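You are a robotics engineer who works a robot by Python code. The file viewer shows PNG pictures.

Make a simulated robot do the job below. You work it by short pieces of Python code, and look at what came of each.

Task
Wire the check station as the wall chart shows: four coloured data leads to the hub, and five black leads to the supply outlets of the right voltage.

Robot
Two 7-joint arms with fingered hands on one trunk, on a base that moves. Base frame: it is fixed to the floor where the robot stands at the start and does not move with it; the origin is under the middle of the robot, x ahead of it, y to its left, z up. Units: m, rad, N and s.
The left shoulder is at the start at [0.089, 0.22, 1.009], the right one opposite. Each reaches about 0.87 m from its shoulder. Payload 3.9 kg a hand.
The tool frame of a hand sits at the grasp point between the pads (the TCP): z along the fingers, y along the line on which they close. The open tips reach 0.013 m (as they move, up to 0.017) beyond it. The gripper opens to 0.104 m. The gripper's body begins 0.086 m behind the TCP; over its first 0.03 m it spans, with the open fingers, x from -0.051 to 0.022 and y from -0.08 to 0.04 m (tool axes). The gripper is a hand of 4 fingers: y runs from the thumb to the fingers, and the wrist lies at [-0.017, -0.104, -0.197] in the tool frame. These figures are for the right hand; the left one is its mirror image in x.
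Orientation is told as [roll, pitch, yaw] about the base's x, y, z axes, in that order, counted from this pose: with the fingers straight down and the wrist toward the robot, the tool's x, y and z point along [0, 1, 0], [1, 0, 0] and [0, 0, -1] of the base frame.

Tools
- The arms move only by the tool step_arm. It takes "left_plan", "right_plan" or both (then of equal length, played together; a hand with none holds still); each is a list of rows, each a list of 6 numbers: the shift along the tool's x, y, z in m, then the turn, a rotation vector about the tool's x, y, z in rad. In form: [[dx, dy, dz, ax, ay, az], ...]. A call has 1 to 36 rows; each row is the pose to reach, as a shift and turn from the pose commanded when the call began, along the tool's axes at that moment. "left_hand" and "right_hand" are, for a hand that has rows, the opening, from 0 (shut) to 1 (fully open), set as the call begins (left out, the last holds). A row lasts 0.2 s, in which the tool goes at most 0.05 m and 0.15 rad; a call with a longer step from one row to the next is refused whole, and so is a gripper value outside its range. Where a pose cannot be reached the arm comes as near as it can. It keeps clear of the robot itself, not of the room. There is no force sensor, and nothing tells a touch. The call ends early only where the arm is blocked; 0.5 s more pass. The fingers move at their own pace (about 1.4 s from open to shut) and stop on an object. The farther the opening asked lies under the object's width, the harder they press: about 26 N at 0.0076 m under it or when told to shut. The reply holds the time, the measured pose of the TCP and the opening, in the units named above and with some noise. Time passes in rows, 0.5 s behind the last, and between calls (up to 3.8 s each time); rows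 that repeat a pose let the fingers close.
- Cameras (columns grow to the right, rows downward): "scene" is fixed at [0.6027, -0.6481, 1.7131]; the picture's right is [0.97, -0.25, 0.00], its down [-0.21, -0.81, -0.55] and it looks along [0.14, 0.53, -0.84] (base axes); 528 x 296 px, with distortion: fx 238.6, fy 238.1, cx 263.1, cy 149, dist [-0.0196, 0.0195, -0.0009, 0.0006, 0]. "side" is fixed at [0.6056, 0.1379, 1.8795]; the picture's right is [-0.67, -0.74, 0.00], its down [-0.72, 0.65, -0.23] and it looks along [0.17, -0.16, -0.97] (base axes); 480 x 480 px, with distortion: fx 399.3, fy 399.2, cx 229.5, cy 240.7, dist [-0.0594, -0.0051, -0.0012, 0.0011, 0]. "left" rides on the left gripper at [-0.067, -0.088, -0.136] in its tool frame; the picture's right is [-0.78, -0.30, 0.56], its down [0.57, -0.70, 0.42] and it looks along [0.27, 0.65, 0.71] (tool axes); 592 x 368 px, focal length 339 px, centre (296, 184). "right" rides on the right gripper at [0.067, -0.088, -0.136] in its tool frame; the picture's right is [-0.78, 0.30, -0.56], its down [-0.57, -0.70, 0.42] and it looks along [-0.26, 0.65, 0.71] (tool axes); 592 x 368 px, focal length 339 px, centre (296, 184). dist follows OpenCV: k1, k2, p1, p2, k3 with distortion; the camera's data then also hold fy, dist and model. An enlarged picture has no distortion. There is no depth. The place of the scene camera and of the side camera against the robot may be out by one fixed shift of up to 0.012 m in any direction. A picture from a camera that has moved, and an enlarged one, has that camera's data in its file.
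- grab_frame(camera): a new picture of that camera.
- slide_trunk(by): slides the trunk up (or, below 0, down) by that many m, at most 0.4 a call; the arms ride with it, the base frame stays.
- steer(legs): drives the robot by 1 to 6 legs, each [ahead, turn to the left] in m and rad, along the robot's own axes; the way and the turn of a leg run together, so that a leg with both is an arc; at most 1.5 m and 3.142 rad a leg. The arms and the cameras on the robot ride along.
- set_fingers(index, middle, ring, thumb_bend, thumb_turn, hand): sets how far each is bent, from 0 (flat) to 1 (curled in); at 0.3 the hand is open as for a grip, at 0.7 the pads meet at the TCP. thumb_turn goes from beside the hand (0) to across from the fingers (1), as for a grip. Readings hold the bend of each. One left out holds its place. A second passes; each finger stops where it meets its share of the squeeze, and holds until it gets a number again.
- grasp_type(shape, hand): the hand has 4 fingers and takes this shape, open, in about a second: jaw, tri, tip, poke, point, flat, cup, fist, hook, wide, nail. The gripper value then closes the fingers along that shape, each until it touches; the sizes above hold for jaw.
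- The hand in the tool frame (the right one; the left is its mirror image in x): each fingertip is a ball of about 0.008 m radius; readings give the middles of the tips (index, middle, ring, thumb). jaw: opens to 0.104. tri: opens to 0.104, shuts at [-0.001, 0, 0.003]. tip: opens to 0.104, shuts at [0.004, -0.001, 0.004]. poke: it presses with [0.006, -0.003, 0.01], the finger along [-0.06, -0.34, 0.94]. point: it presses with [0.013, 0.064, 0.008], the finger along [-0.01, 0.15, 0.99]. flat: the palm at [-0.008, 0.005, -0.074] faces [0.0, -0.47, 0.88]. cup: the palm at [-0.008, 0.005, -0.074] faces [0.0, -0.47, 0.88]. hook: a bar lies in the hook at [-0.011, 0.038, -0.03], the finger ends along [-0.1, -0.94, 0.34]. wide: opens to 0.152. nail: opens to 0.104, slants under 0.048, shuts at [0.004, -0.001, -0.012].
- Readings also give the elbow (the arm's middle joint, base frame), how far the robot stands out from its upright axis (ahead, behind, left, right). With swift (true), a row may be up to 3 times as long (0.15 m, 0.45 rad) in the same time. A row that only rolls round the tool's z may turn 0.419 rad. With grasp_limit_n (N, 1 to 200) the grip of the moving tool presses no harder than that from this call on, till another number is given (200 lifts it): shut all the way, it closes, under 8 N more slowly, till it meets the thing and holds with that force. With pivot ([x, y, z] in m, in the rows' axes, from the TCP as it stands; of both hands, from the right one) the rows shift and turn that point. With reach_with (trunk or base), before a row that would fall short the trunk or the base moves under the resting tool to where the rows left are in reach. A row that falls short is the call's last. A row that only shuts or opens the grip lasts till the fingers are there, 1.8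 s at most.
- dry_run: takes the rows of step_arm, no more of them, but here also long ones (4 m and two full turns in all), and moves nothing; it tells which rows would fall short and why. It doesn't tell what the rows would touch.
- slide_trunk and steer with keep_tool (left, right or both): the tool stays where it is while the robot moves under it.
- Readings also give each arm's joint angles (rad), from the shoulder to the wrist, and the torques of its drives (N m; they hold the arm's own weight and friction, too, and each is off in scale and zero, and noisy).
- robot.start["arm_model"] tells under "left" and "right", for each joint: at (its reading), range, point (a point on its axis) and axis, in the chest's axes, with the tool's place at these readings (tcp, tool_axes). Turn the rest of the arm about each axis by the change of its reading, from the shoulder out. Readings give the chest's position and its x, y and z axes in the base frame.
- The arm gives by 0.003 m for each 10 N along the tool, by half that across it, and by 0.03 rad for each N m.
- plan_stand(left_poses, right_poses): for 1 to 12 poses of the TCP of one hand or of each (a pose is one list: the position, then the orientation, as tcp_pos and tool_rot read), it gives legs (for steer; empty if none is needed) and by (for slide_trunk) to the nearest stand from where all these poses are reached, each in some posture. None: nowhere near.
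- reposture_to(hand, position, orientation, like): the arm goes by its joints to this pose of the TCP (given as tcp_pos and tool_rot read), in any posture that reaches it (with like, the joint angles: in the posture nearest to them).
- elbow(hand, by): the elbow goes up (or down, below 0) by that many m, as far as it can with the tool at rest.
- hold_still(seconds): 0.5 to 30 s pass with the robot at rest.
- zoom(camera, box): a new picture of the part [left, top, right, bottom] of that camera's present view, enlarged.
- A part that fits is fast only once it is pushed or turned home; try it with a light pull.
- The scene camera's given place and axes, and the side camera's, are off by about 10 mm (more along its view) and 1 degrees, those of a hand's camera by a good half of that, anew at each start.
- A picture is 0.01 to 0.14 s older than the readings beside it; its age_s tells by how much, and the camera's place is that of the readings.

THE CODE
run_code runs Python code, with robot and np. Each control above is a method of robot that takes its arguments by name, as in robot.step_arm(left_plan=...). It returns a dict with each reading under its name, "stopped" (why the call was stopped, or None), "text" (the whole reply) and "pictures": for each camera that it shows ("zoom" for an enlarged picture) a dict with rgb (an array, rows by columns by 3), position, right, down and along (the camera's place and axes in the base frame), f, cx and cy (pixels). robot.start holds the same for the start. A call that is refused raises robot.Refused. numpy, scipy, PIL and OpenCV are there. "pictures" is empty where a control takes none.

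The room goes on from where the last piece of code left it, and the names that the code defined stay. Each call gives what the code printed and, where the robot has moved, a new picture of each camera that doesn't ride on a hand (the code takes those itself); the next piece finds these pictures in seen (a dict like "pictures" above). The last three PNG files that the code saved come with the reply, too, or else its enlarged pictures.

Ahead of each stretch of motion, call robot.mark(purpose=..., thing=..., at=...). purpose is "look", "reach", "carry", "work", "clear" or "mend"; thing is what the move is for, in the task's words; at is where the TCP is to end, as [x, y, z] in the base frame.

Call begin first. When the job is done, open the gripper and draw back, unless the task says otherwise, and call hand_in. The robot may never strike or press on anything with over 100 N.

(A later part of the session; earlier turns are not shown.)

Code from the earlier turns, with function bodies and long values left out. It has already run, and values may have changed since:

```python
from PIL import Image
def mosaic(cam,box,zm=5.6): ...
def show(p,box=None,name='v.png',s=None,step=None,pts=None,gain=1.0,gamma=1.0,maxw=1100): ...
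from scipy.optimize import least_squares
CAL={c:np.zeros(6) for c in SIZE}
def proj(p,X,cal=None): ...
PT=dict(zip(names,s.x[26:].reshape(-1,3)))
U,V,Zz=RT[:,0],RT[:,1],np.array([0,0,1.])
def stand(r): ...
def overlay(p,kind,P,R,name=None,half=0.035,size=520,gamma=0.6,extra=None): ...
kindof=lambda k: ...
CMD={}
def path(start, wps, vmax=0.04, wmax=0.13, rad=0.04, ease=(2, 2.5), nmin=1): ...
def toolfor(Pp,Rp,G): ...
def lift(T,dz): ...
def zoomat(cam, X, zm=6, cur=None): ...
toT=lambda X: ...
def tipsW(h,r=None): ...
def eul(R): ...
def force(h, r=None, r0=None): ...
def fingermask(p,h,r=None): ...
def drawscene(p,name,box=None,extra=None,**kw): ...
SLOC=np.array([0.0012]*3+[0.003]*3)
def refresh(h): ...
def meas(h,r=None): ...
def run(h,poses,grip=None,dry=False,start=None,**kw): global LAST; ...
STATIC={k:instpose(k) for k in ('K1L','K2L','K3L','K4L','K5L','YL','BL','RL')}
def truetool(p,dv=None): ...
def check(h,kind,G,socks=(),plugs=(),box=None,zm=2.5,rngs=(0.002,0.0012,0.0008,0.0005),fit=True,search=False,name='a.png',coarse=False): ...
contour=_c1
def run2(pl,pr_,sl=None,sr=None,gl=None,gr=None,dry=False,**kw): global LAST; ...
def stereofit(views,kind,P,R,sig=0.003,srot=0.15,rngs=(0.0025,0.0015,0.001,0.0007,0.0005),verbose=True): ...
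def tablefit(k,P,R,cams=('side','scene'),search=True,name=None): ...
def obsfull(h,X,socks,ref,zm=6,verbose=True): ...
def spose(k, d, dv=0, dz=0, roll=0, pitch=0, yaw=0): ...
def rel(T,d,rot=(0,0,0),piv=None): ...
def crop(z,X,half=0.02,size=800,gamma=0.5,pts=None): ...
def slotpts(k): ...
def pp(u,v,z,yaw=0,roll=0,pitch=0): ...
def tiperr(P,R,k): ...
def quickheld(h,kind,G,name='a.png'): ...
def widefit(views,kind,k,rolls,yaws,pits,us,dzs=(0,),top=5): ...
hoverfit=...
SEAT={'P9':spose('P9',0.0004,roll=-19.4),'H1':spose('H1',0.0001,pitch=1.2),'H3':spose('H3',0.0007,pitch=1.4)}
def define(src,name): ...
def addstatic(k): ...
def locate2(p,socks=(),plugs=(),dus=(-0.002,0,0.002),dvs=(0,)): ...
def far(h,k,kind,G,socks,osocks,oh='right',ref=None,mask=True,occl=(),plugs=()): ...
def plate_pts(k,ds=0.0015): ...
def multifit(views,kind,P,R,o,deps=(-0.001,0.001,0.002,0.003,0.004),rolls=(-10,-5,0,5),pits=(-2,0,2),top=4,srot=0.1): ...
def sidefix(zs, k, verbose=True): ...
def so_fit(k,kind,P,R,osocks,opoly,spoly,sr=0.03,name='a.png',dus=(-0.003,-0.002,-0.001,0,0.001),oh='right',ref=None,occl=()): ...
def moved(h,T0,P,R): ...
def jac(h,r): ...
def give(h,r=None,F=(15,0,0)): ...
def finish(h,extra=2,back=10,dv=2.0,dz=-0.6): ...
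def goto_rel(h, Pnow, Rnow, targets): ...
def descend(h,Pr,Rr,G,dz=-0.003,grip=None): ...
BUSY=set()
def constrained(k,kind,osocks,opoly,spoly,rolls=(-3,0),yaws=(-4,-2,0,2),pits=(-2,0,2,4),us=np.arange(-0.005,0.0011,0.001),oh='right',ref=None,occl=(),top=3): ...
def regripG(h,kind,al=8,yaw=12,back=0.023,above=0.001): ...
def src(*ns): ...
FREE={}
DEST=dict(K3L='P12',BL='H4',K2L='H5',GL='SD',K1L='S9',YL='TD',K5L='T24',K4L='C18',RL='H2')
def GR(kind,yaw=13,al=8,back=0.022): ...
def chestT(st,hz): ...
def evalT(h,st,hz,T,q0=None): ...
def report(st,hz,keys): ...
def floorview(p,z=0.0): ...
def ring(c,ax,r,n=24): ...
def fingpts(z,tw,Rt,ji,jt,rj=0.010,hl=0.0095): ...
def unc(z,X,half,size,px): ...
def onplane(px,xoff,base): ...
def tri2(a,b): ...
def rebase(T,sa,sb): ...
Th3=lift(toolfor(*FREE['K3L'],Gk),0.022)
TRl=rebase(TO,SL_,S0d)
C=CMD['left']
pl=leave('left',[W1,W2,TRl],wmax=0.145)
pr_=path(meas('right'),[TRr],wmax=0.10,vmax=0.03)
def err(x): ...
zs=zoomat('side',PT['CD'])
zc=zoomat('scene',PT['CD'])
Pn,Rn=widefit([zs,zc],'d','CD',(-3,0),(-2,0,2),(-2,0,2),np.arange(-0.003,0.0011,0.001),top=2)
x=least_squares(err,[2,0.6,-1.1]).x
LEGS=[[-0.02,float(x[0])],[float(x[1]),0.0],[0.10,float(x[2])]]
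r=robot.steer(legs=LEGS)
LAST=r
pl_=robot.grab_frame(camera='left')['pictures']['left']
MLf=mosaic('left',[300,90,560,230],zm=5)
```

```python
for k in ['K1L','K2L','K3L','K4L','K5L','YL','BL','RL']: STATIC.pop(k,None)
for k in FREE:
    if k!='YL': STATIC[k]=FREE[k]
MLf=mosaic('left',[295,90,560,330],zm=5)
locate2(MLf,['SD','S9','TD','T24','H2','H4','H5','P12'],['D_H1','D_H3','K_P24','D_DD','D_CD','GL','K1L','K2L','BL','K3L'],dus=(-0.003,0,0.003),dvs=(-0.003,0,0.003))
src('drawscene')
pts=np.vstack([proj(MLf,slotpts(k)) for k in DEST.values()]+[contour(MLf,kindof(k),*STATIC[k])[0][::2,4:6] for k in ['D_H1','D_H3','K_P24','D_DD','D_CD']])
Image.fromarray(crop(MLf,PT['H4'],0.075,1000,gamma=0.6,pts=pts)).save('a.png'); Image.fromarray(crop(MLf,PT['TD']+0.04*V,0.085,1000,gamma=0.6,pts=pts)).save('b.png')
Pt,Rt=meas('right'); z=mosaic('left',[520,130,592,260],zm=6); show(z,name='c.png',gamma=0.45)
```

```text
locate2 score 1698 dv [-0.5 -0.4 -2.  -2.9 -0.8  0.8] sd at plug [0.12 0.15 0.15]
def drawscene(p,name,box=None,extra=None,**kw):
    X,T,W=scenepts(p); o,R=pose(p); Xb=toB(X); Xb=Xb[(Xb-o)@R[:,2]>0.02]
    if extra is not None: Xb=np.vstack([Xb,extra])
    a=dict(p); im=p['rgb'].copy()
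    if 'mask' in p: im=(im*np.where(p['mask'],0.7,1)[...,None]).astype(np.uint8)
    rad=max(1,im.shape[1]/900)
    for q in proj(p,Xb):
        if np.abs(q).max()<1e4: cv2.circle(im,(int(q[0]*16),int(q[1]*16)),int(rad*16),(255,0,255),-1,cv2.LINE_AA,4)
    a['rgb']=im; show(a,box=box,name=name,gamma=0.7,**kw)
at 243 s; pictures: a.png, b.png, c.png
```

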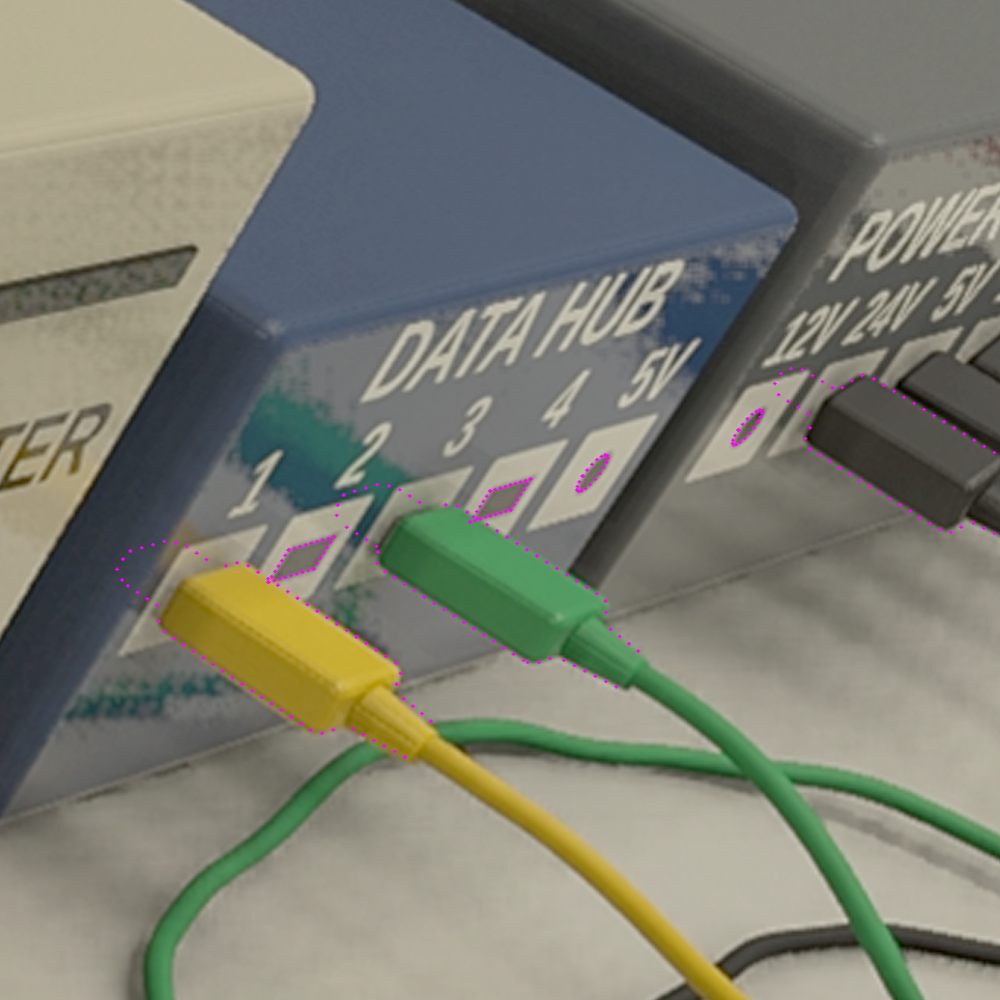

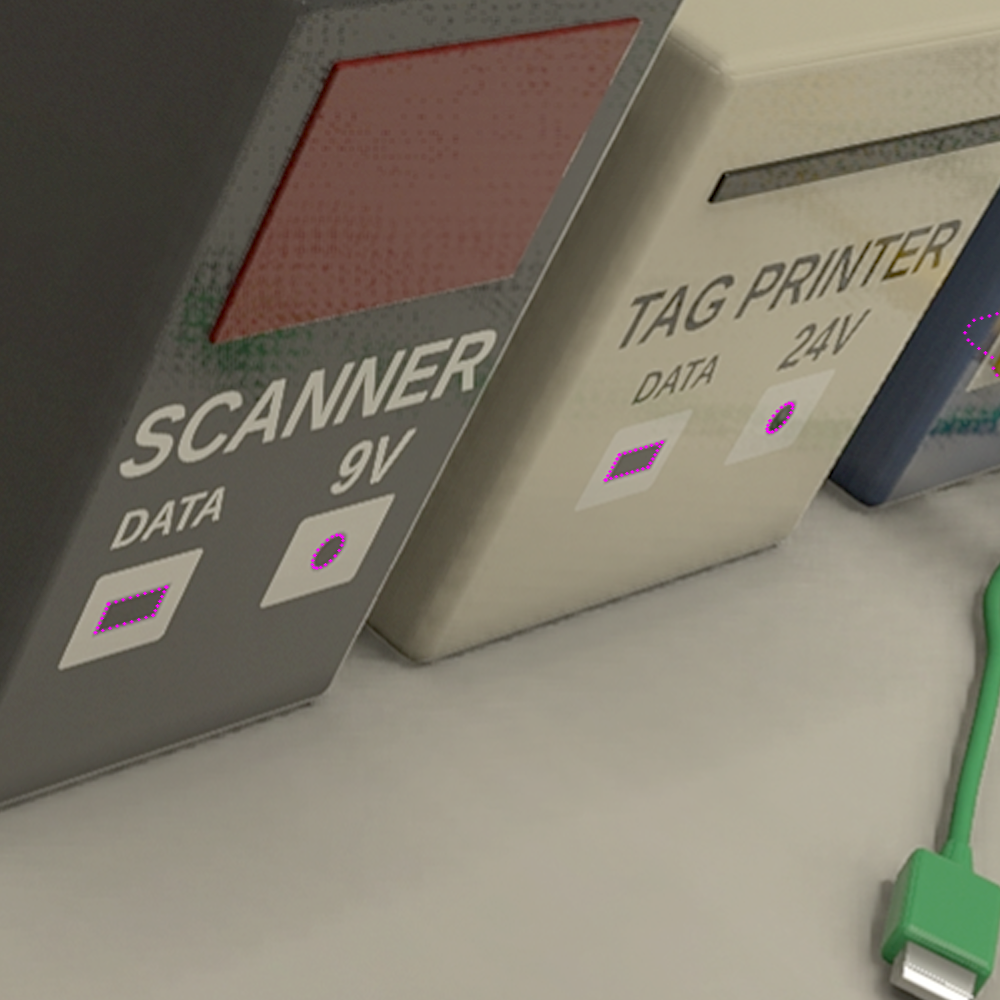

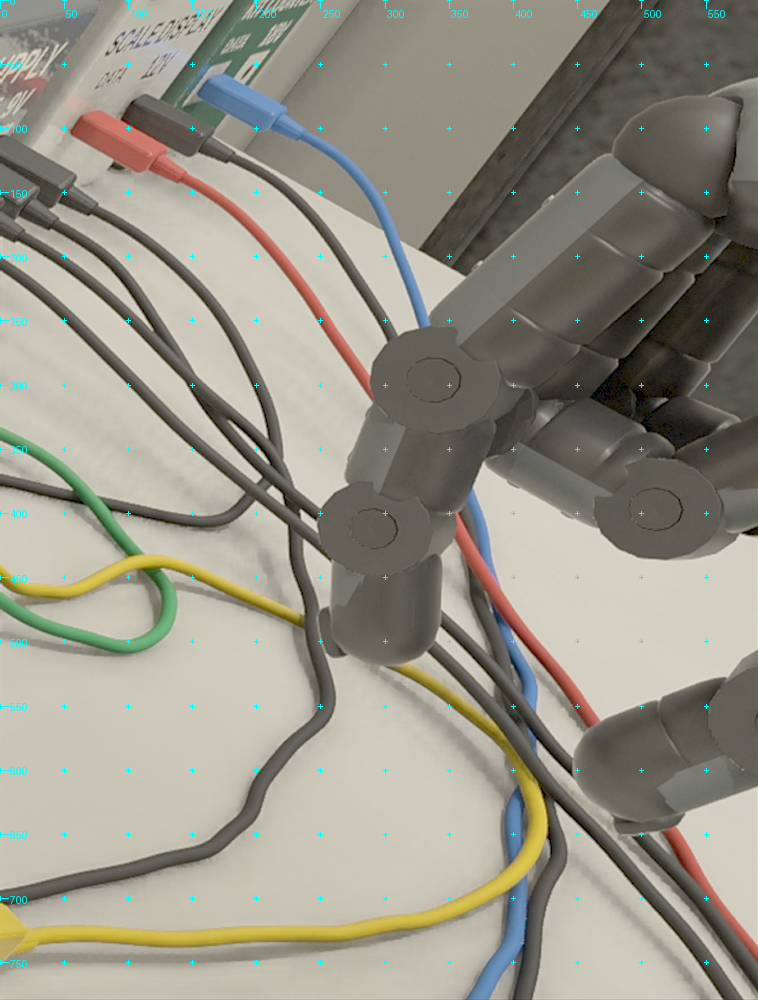

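```python
ML=MLf
_fm_nail=fingermask
define('''def fingermask(p,h,r=None):
    r=r or LAST
    if r[h+'_shape']=='nail': return _fm_nail(p,h,r)
    P,R=meas(h,r); t=np.array(r[h+'_fingertips']); X=[];rad=[]; m=np.array([1 if h=='right' else -1,1,1]); off=np.array([0.0006,0.0007,-0.0004])*m
    for i,ch in((0,[((0,0,0),0.0084),((0.0005,0.0095,-0.014),0.0112),((0.002,0.018,-0.038),0.013),((0.003,0.014,-0.08),0.013)]),(3,[((0,0,0),0.0103),((0,-0.0095,-0.0196),0.0135),((0.002,-0.019,-0.0516),0.0165),((0,-0.016,-0.095),0.019)])):
        for (a,ra),(b,rb) in zip(ch[:-1],ch[1:]):
            for s in np.linspace(0,1,10): X.append(P+R@(t[i]+off+m*(np.array(a)*(1-s)+np.array(b)*s))); rad.append(ra+(rb-ra)*s)
    p['mask']=capmask(p,X,rad)
''','fingermask')
h='right'; k='K3L'; PK,RK=tablefit(k,*FREE[k],search=False,cams=('scene',)); PK,RK=FREE[k]
G=tipframe(h,'k',al=8,yaw=14,back=0.022); Tg=toolfor(PK,RK,G); Th=lift(Tg,0.020)
ps=path(meas(h),[lift(Th,0.03),Th],vmax=0.035)
d=run(h,ps,dry=True); print(len(ps),d['text'][:300])
if d['text'].startswith('every row'):
    robot.mark(purpose='reach',thing='black lead of the scale display (free end)',at=[float(x) for x in Tg[0]])
    run(h,ps,grip=0.22); print(toT(LAST['right_elbow']))
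    Pr,Rr=hoverfit(h,k,PK,RK)
    zo=zoomat('left',PK-0.02*RK[:,0]+0.015*Zz); zo['dv']=ML['dv'].copy(); tw=tipsW(h)
    show(zo,name='b.png',gamma=0.5,pts=list(proj(zo,tw[[0,3]]))+list(contour(zo,'k',PK,RK)[0][::12,4:6]))
```

```text
K3L on table [ 0.6252 -0.026   0.7556] [-0.   0.  94.6] 48 / 50 inl 1.00
7 every row is in reach
right fingertips at the last pose, as now bent (base frame): [[0.634, 0.127, 0.778], [0.616, 0.099, 0.826], [0.616, 0.079, 0.831], [0.597, 0.115, 0.78]]
[right] rows 7 stopped None t 244.8 err(uvz) mm [ 0.6 -0.6  1.2] rot mrad [-1. -3.  2.] w 0.0234 q [-0.89  0.25 -0.14  2.35 -0.16 -0.91  0.81]
[ 0.1924 -0.1753  1.0252]
 as read [ 0.6276 -0.027   0.7556] [-0.4  0.1 94.7] diff [ 2.6 -1.1  0. ] 175 / 215 inl 0.99
at 245 s; pictures: scene, side, a.png, b.png
```

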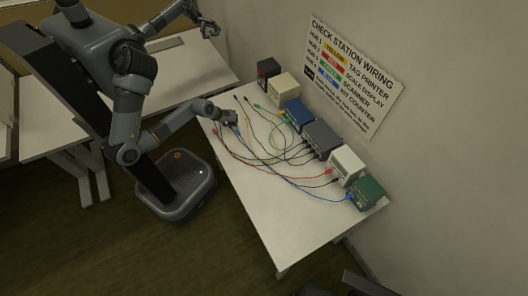

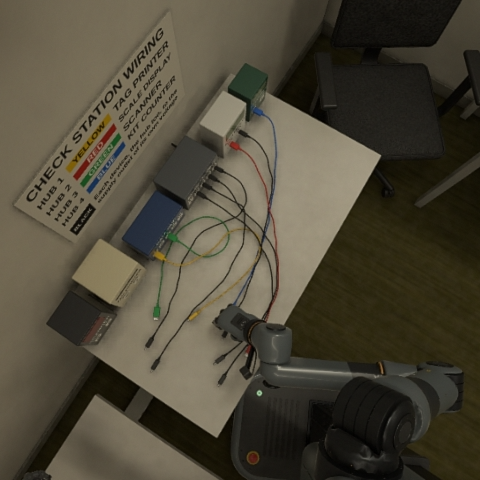

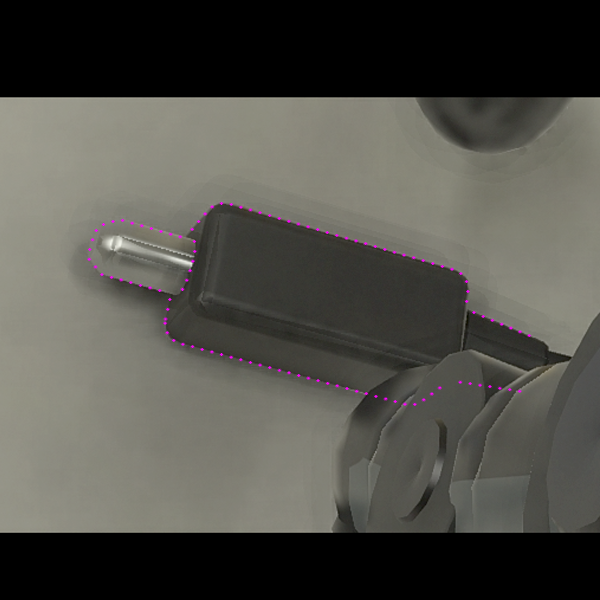

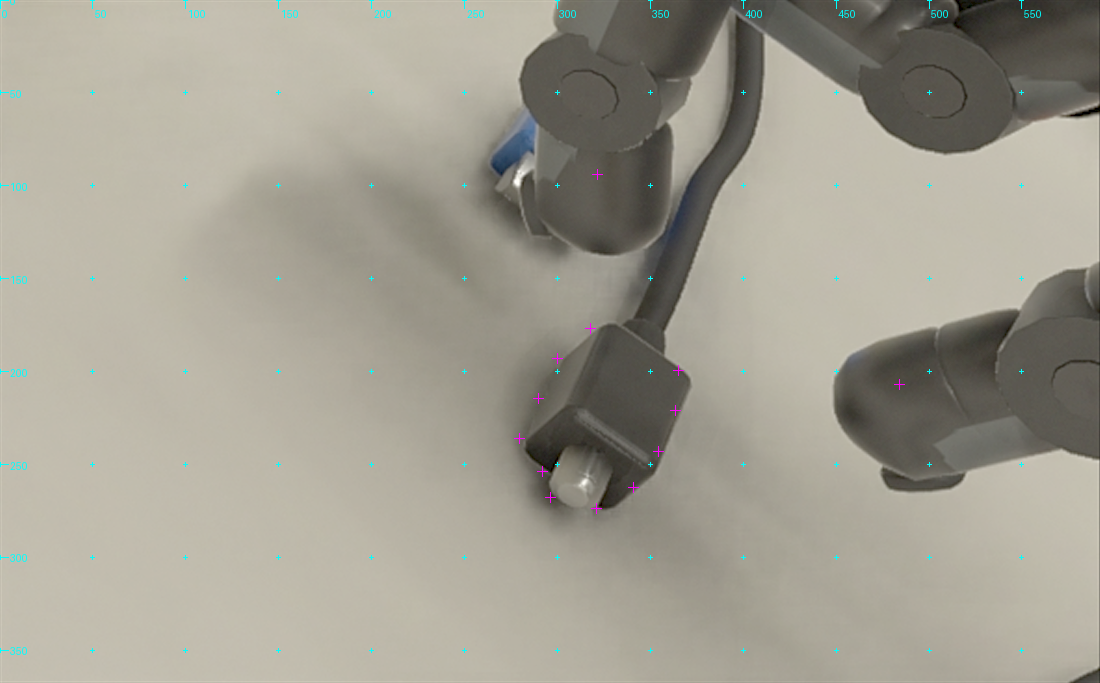

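```python
Tg=descend(h,Pr,Rr,G,dz=-0.001)
def obsnear(X,plugs,half=0.03,size=700,zm=6):
    zo=zoomat('left',X,zm=zm); zo['dv']=ML['dv'].copy(); return zo
zo=obsnear(PK-0.02*RK[:,0]+0.008*Zz,[]); tw=tipsW(h)
show(zo,name='b.png',gamma=0.5,pts=list(proj(zo,tw[[0,3]]))+list(contour(zo,'k',PK,RK)[0][::12,4:6]))
zp=zoomat(h,PK-0.02*RK[:,0],zm=4); show(zp,name='a.png',gamma=0.5,pts=list(proj(zp,tw[[0,3]]))+list(contour(zp,'k',Pr,Rr)[0][::12,4:6])); print(LAST['right_fingertips'])
```

```text
[right] rows 4 stopped None t 246.1 err(uvz) mm [0.6 1.9 2.9] rot mrad [ 4. -3.  0.] w 0.0235 q [-0.87  0.24 -0.14  2.29 -0.17 -0.86  0.81]
 F [-0.5 -0.8 -3.8] tips [[ 0.647  -0.0464  0.7595]
 [ 0.6097 -0.0484  0.7609]]
[[0.0074, 0.0167, 0.0037], [-0.0108, -0.0045, -0.0455], [-0.03, -0.0066, -0.0538], [-0.0004, -0.0198, 0.0024]]
at 246 s; pictures: scene, side, b.png, a.png
```

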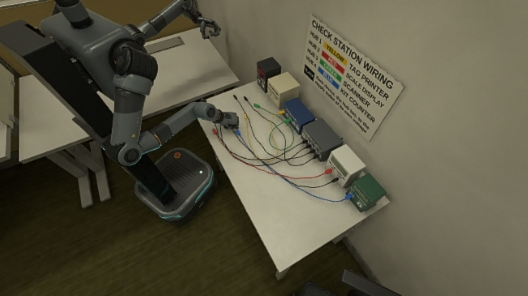

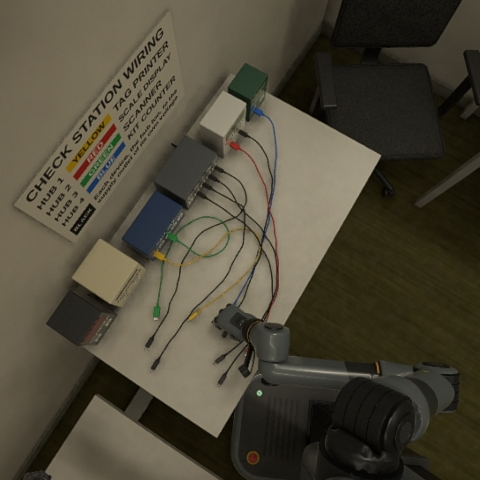

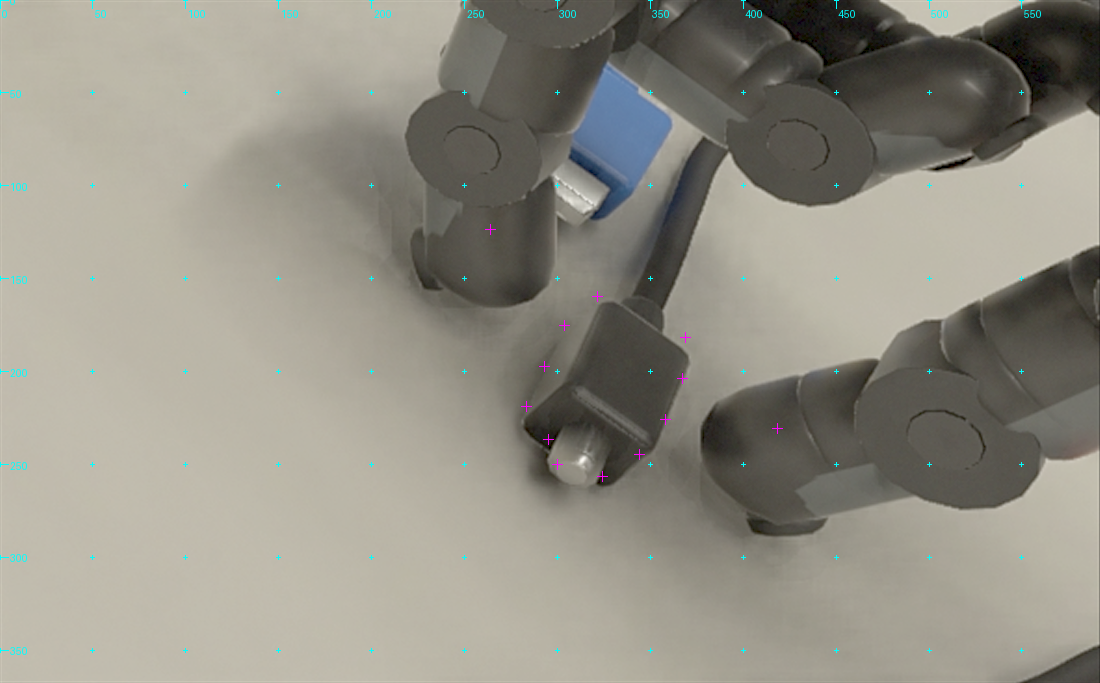

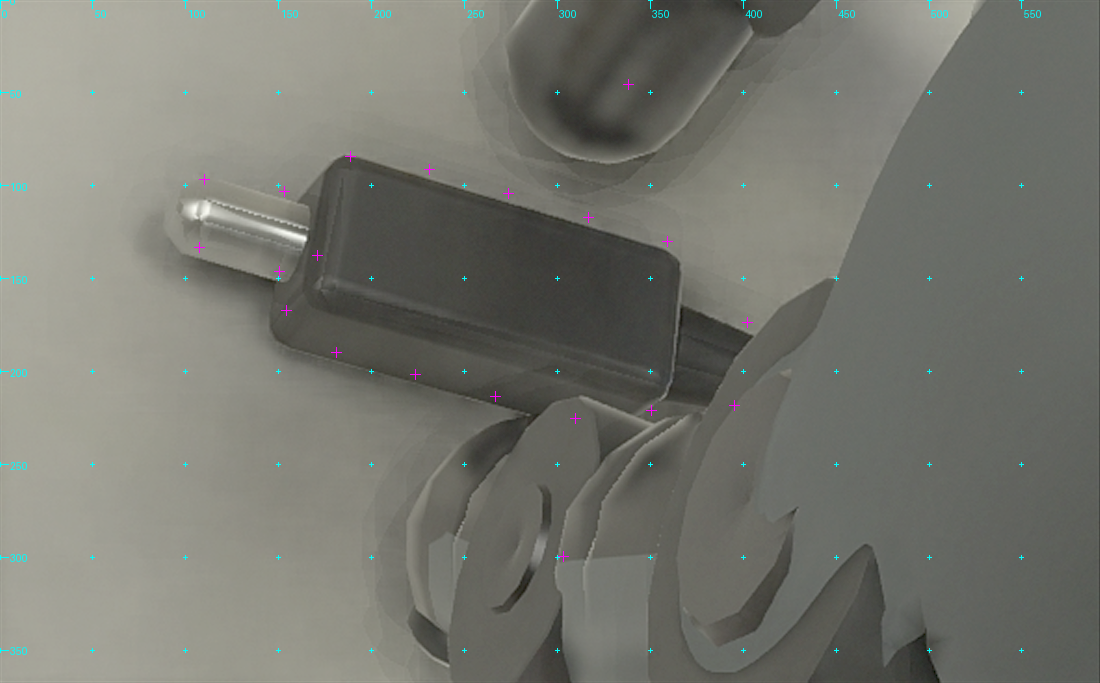

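```python
C=CMD[h]; r0=LAST; r=run(h,[C],grip=0,start=C,grasp_limit_n=10); print(force(h,r,r0),LAST['right_fingertips'])
zo=obsnear(PK-0.02*RK[:,0]+0.008*Zz,[]); im1=crop(zo,PK-0.02*RK[:,0]+0.008*Zz,0.035,550)
if 0.006<r['right_width']<0.016:
    robot.mark(purpose='carry',thing='black lead of the scale display to the 12V outlet',at=[float(x) for x in toolfor(*spose('P12',0.013),G)[0]])
    run(h,[lift(C,d) for d in (0.004,0.011,0.019,0.027,0.034)],start=C); print(LAST['right_fingertips'])
    zo=obsnear(PK-0.02*RK[:,0]+0.04*Zz,[]); Image.fromarray(np.hstack([im1,crop(zo,PK-0.02*RK[:,0]+0.04*Zz,0.035,550)])).save('b.png')
    G1=quickheld(h,'k',G)
```

```text
[right] rows 1 stopped None t 247.4 err(uvz) mm [1.1 1.7 2.8] rot mrad [ 4. -5. -0.] w 0.0087 q [-0.87  0.24 -0.14  2.29 -0.17 -0.86  0.81]
[-4.   1.5  0.9] [[0.0082, 0.0099, 0.0044], [-0.0109, -0.0036, -0.048], [-0.0297, -0.0075, -0.0561], [-0.0013, -0.0128, 0.002]]
[right] rows 5 stopped None t 248.8 err(uvz) mm [ 1.  -0.4  0.2] rot mrad [ 2.  3. -1.] w 0.0080 q [-0.88  0.27 -0.12  2.39 -0.13 -0.95  0.81]
[[0.0082, 0.0099, 0.0044], [-0.0111, -0.0021, -0.0563], [-0.0302, -0.0052, -0.0637], [0.0003, -0.013, 0.0015]]
 plug true [ 0.6264 -0.0285  0.7869] [ 1.2  0.4 99.8] n 121 / 213 inl 0.97 sd [ 0.3  0.1  0.6 19.6 12.2  6.6] | shift in hand [-0.9  2.3 -2. ] [1.  0.6 5.2] | read->true [-0.  0. -0.]
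[ 0.0231 -0.0071  0.0107]
at 249 s; pictures: scene, side, b.png, a.png
```

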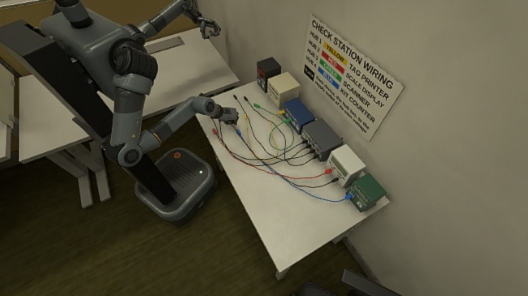

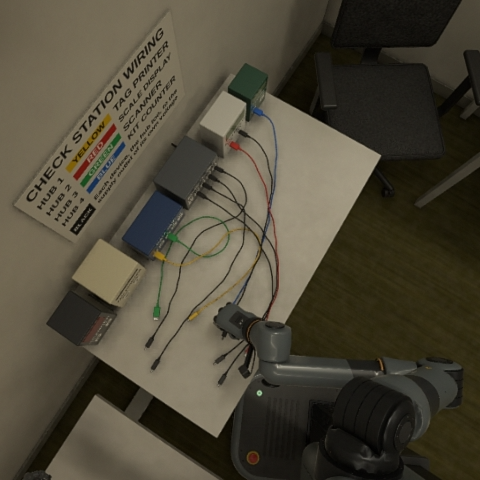

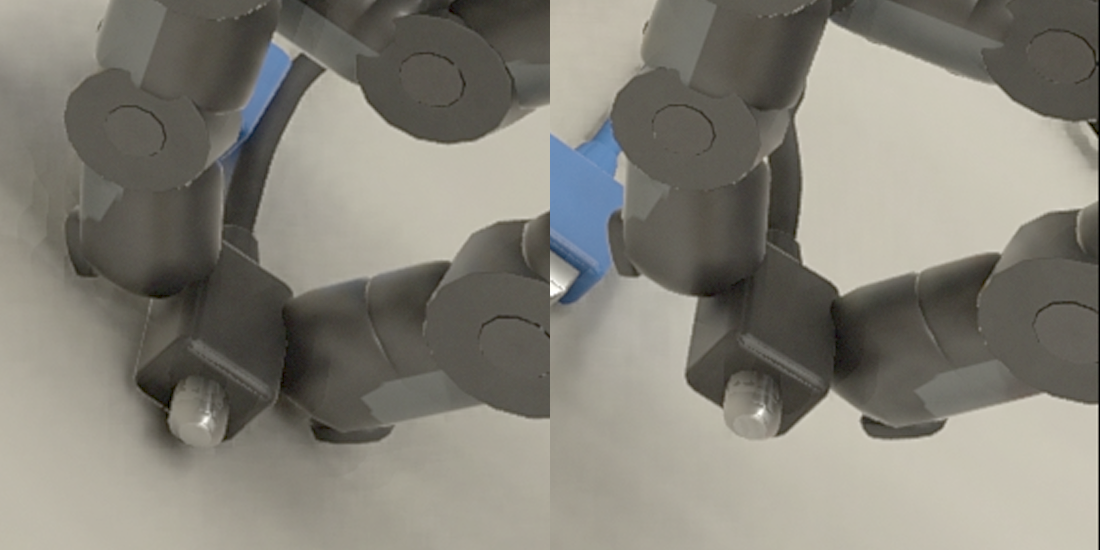

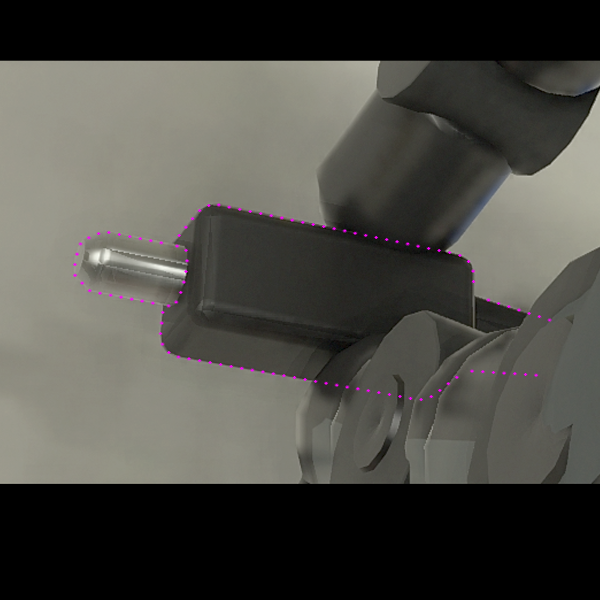

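```python
G=G1; k='P12'; BUSY.add(k)
wp=[toolfor(*pp(0.675,-0.04,0.825,72),G),toolfor(*pp(0.765,-0.14,0.83,36),G),toolfor(*pp(0.815,-0.262,0.815,6),G),toolfor(*spose(k,0.062),G)]
ps=path(CMD[h],wp,vmax=0.035,rad=0.08,ease=(1.5,3))
d=run(h,ps,dry=True,start=CMD[h]); print(len(ps),d['text'][:200])
if d['text'].startswith('every row'):
    run(h,ps,start=CMD[h],grip=0,grasp_limit_n=16); print(LAST['right_fingertips'])
    p,zp,P,R,G1=check(h,'k',G,socks=['H4','H5','P12'],plugs=['K_P24','K_P5','K_P18','D_H3'],search=True,name='a.png')
    drawscene(p,'b.png')
    zo=obsfull('left',(P+PT[k])/2,['H4','H5','P12'],ML); overlay(zo,'k',P,R,'c.png',half=0.04,size=700,gamma=0.5)
```

```text
17 every row is in reach
right fingertips at the last pose, as now bent (base frame): [[0.874, -0.079, 0.792], [0.847, -0.067, 0.849], [0.828, -0.063, 0.853], [0.867, -0.056, 0.793]]
[right] rows 17 stopped None t 252.7 err(uvz) mm [-2.1 -1.5 -1.2] rot mrad [ 3. 10. -1.] w 0.0056 q [ 0.07  0.36  0.44  1.42 -0.34 -1.71  1.88]
[[0.008, 0.0103, 0.0052], [-0.0107, -0.0016, -0.0572], [-0.0301, -0.0032, -0.0647], [-0.0001, -0.0124, 0.0027]]
 locate2 score 196 dv [ 0.7  0.4  3.  -1.9  1.8  0.4] sd at plug [0.07 0.17 0.35]
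 plug true [ 0.8394 -0.3023  0.7863] [ 0.7 -0.1 -2.2] n 125 / 211 inl 1.00 sd [ 0.1  0.3  0.6 22.7 13.4  7.3] | shift in hand [ 0.5 -1.   0.1] [ 0.5 -0.8 -2. ] | read->true [-2.2 -1.1 -2.2]
 observer shift px [-1  3] q 3.42/0.88 n 217 med 0.30
at 253 s; pictures: scene, side, a.png, b.png, c.png
```

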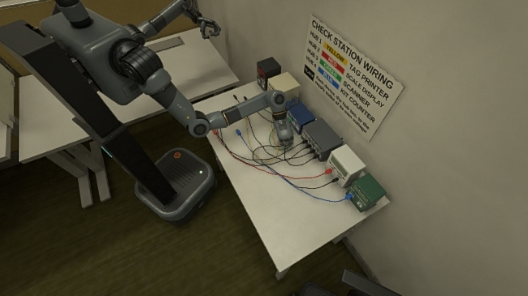

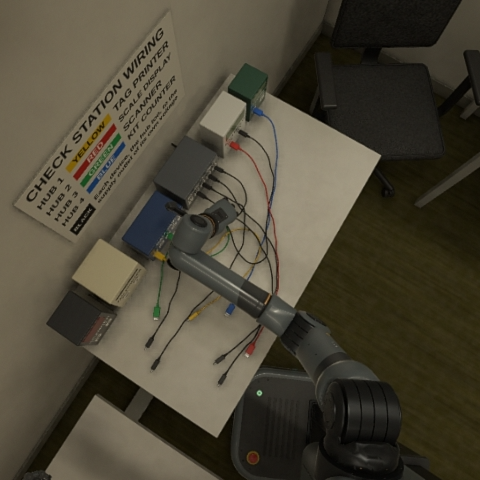

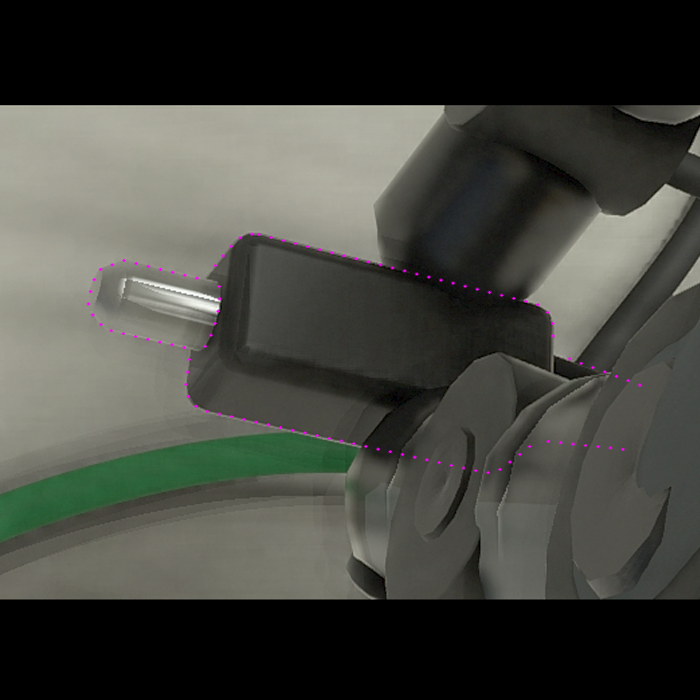

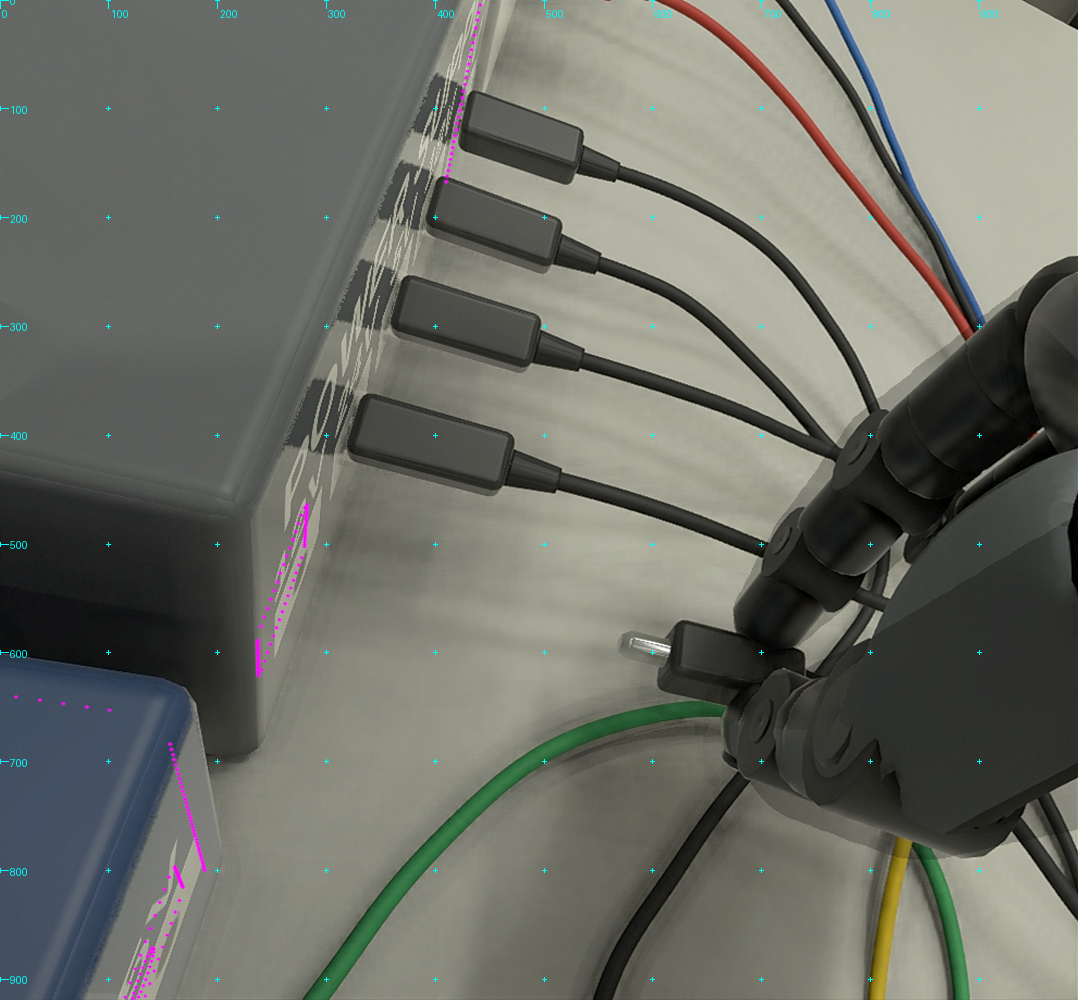

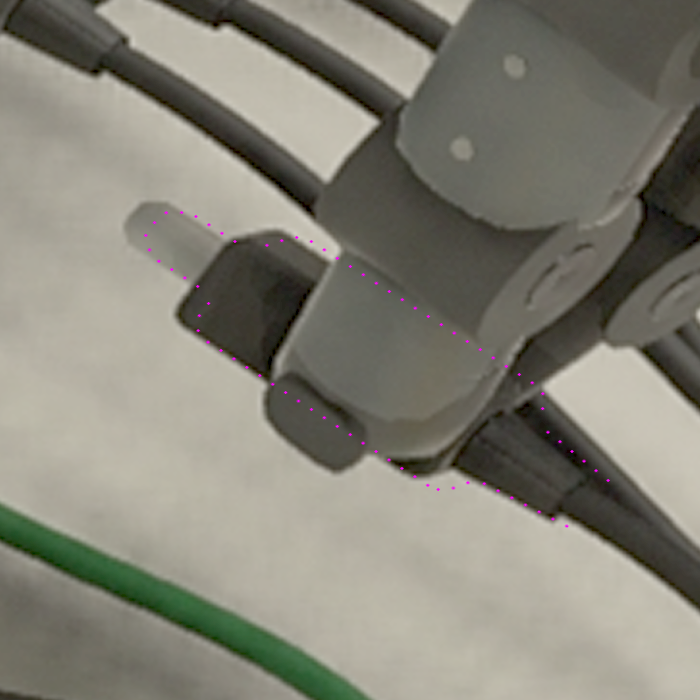

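```python
def cont(z,ks): return np.vstack([contour(z,kindof(k_),*STATIC[k_])[0][::2,4:6] for k_ in ks])
ks=['K_P24','K_P5','K_P18','K_P9']
Image.fromarray(crop(p,PT['P24']-0.02*U,0.06,1000,gamma=0.6,pts=np.vstack([cont(p,ks),proj(p,slotpts('P12'))]))).save('a.png')
show(zo,name='b.png',gamma=0.5,pts=list(cont(zo,['K_P24','D_H3'])[::4])+list(proj(zo,slotpts('P12'))[::5])+list(proj(zo,slotpts('H5'))[::5])+list(proj(zo,tipsW(h)[[0,3]])))
print(SLOC,CAL['right'],CAL['left'],[ (k_,np.round(toT(STATIC[k_][0]),4),eul(STATIC[k_][1])) for k_ in ks])
```

```text
[0.0012 0.0012 0.0012 0.003  0.003  0.003 ] [ 0.003   0.0011 -0.0073  0.0081  0.0024 -0.0002] [ 0.0007  0.0086 -0.0054 -0.0014 -0.0053  0.0032] [('K_P24', array([ 0.9046, -0.3298,  0.7898]), array([-24.5,  -0. ,  -0.1])), ('K_P5', array([ 0.9048, -0.3611,  0.7901]), array([-29.1,   0.1,  -0.1])), ('K_P18', array([ 0.905 , -0.3922,  0.7903]), array([-30.2,  -0.9,  -0.4])), ('K_P9', array([ 0.9049, -0.4229,  0.79  ]), array([-19.4,   0. ,   0. ]))]
at 253 s; pictures: a.png, b.png
```

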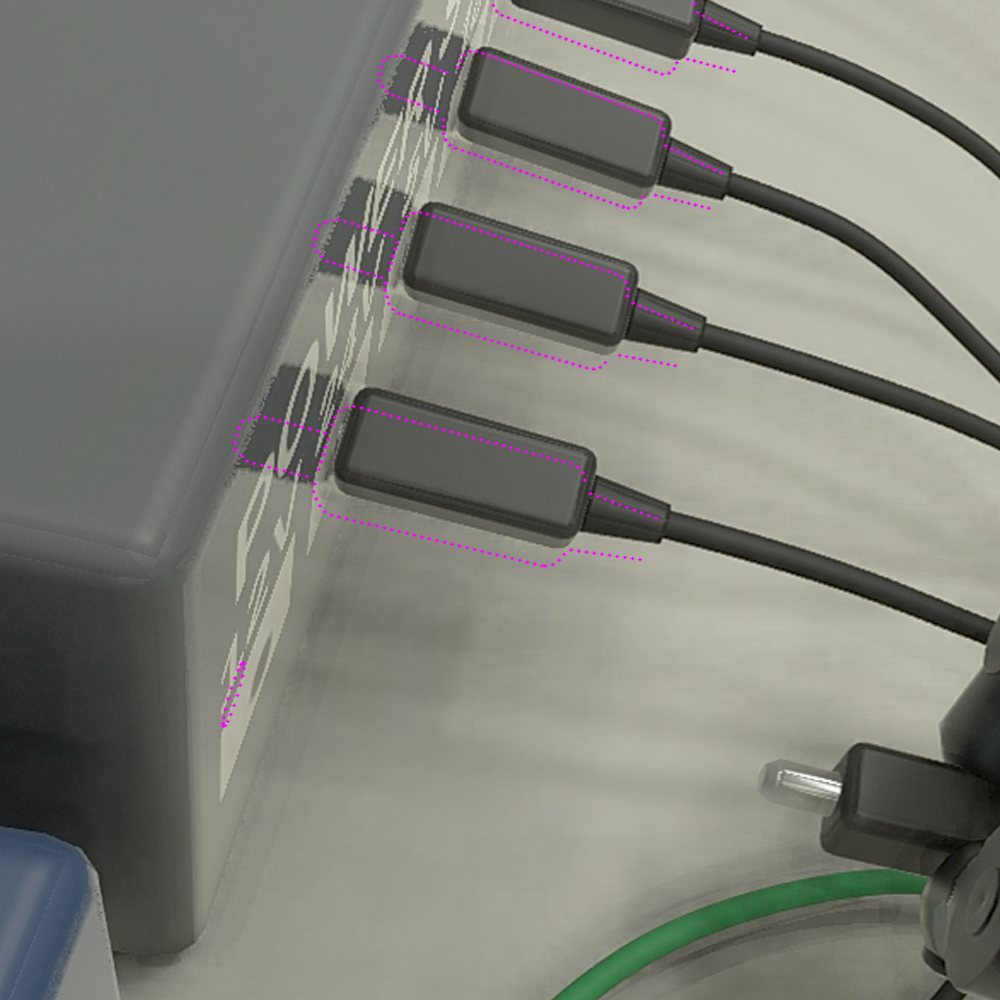

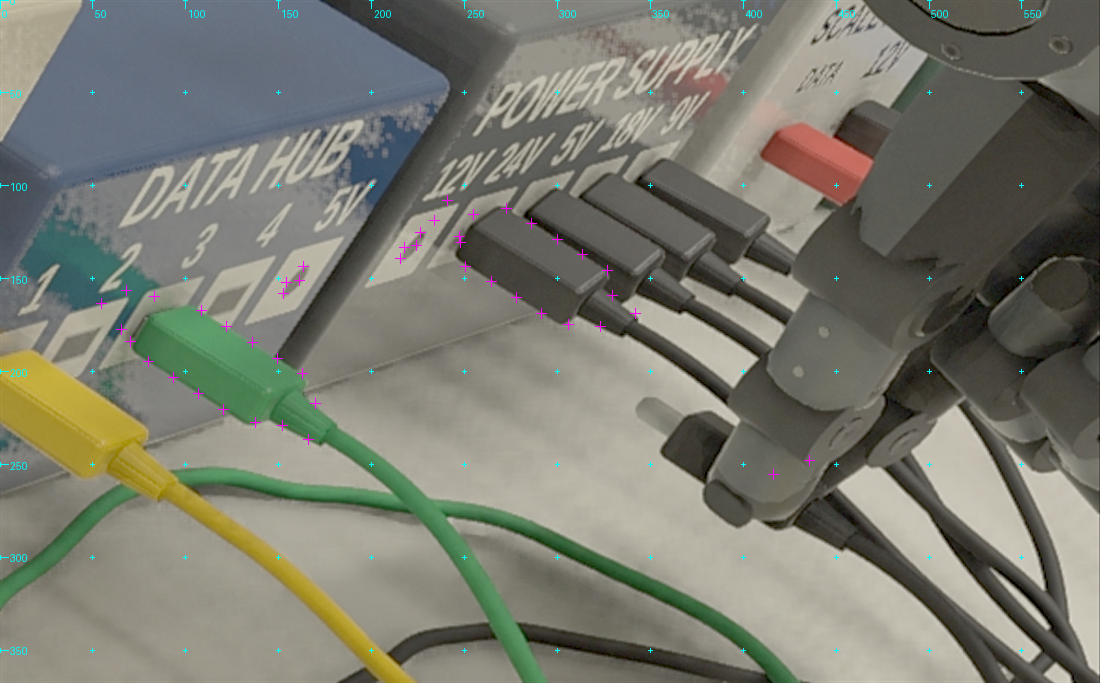

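```python
define('''def locate2(p,socks=(),plugs=(),dus=np.arange(-0.006,0.0061,0.001),dvs=np.arange(-0.006,0.0061,0.001),top=3):
    Rc=Rcam(p); m0=DVM[p['cam']]; p['dv']=m0.copy(); gx,gy=grads(p); H,W=gx.shape[:2]; Xs=[];Ns=[]
    for k in plugs:
        Pk,Rk=STATIC[k]; c,s_=contour(p,kindof(k),Pk,Rk); X=Pk+cpts(c,kindof(k))@Rk.T; keep=toT(X)[:,0]<UF-0.001; Xs.append(X[keep]); Ns.append(c[keep,6:8])
    X,T,Wt=scenepts(p,list(socks),BOX); Xb=toB(X); o,R_=pose(p); fr=(Xb-o)@R_[:,2]>0.03; Xb,T=Xb[fr],T[fr]
    a=proj(p,Xb); b=proj(p,Xb+toB(T)*0.0005); t=b-a; t/=np.linalg.norm(t,axis=1)[:,None]+1e-9; Xs.append(Xb); Ns.append(np.c_[-t[:,1],t[:,0]])
    X=np.vstack(Xs); N=np.vstack(Ns); res=[]
    for du in dus:
        for dv_ in dvs:
            q=proj(p,X-U*du-V*dv_); ok=(q[:,0]>2)&(q[:,0]<W-3)&(q[:,1]>2)&(q[:,1]<H-3); x=np.round(q[ok,0]).astype(int); y=np.round(q[ok,1]).astype(int); n=N[ok]
            a=np.linalg.norm(gx[y,x]*n[:,:1]+gy[y,x]*n[:,1:],axis=1); b=np.linalg.norm(-gx[y,x]*n[:,1:]+gy[y,x]*n[:,:1],axis=1); s=np.clip(a-1.5*b,0,4)
            if 'mask' in p: s=s*~p['mask'][y,x]
            res.append((s.sum(),du,dv_))
    res.sort(key=lambda a:-a[0]); best=None
    for _,du,dv_ in res[:top]+[(0,0,0)]:
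        p['dv']=m0+np.r_[Rc.T@(U*du+V*dv_),0,0,0]
        locate(p,socks=list(socks),coarse=False,rngs=(0.0012,0.0008,0.0005),plugs=list(plugs),verbose=False,sloc=np.array([0.002]*3+[0.004]*3)); s=locscore(p,list(socks),plugs)
        if best is None or s>best[0]: best=(s,p['dv'].copy(),p['cov'].copy())
    p['dv'],p['cov']=best[1],best[2]; print(' locate2 score %.0f dv'%best[0],np.round(p['dv']*1e3,1),'sd at plug',np.round(possd(p)*1e3,2),'start',np.round(np.array(res[0][1:])*1e3))
''','locate2')
p,zp,P,R,G1=check(h,'k',G,socks=['H4','H5','P12'],plugs=ks+['D_H3'],search=True,name=None)
Image.fromarray(crop(p,PT['P24']-0.02*U,0.06,800,gamma=0.6,pts=np.vstack([cont(p,ks),proj(p,slotpts('P12'))]))).save('a.png')
zo=obsfull('left',(P+PT[k])/2,['H4','H5','P12'],ML)
define('''def handmask(z,h,dP=0,grow=0.0008):
    # the working hand's fingers as another camera sees them; dP = true minus read place
    P,R=meas(h); P=P+dP; t=np.array(LAST[h+'_fingertips']); X=[];rad=[]; m=np.array([1 if h=='right' else -1,1,1]); o=pose(z)[0]
    if LAST[h+'_shape']=='nail': CH=((0,[((0,0,0),0.008),((0,0.014,-0.004),0.011),((0.002,0.026,-0.028),0.013),((0.003,0.02,-0.07),0.013)]),(3,[((0,0,0),0.0095),((0,-0.0196,-0.0064),0.0135),((0,-0.03,-0.04),0.0155),((0,-0.025,-0.085),0.018)]))
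    else: CH=((0,[((0,0,0),0.0078),((0.0005,0.0095,-0.014),0.011),((0.002,0.018,-0.038),0.013),((0.003,0.014,-0.08),0.013)]),(3,[((0,0,0),0.0095),((0,-0.0095,-0.0196),0.0135),((0.002,-0.019,-0.0516),0.016),((0,-0.016,-0.095),0.019)]))
    mid=P+R@((t[0]+t[3])/2)
    for i,ch in CH:
        if np.linalg.norm(P+R@t[i]-o)>np.linalg.norm(mid-o)+0.004: ch=ch[1:]
        for (a,ra),(b,rb) in zip(ch[:-1],ch[1:]):
            for s in np.linspace(0,1,10): X.append(P+R@(t[i]+m*(np.array(a)*(1-s)+np.array(b)*s))); rad.append(ra+(rb-ra)*s+grow)
    z['mask']=z.get('mask',False)|capmask(z,X,rad)
''','handmask')
dP=truetool(p)[0]-meas(h)[0]; print('true-read',toT(dP)); handmask(zo,h,dP)
Ps,Rs=stereofit([zp,zo],'k',P,R,srot=0.1,rngs=(0.002,0.0012,0.001,0.0007,0.0005)); print(' TIP',tiperr(Ps,Rs,k),'own only',tiperr(P,R,k))
def ovm(z,kind,P,R,half=0.03,size=550,gamma=0.5,extra=None):
    a=dict(z)
    if 'mask' in z: a['rgb']=np.where(z['mask'][...,None],(z['rgb']*np.array([0.8,0.8,1.0])+np.array([0,0,12])).clip(0,255),z['rgb']).astype(np.uint8)
    return overlay(a,kind,P,R,half=half,size=size,gamma=gamma,extra=extra)
Image.fromarray(np.hstack([ovm(zp,'k',Ps,Rs,0.028),ovm(zo,'k',Ps,Rs,0.03)])).save('b.png')
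```

```text
locate2 score 621 dv [ 0.7  2.6 -0.9 -2.4  0.2 -0.4] sd at plug [0.06 0.11 0.27] start [-1.  3.]
 plug true [ 0.8407 -0.2978  0.7889] [-0.7  0.6 -2.5] n 122 / 211 inl 0.99 sd [ 0.1  0.5  1.  31.4 18.1  8.9] | shift in hand [ 0.7 -0.6  0.8] [-1.  -0.  -2.4] | read->true [-1.1  3.1 -0.4]
 observer shift px [-1  3] q 3.44/0.88 n 214 med 0.30
true-read [-0.0011  0.0031 -0.0004]
 stereo [ 0.8404 -0.2984  0.7876] [ 1.   1.6 -3. ] tip [ 0.8494 -0.2989  0.7874] n 159 inl 0.91 sd [ 0.   0.1  0.1 20.3 13.8  7.8]
 TIP [-55.9  -0.1  -2.6] own only [-55.5   0.6  -1.1]
at 253 s; pictures: a.png, b.png
```

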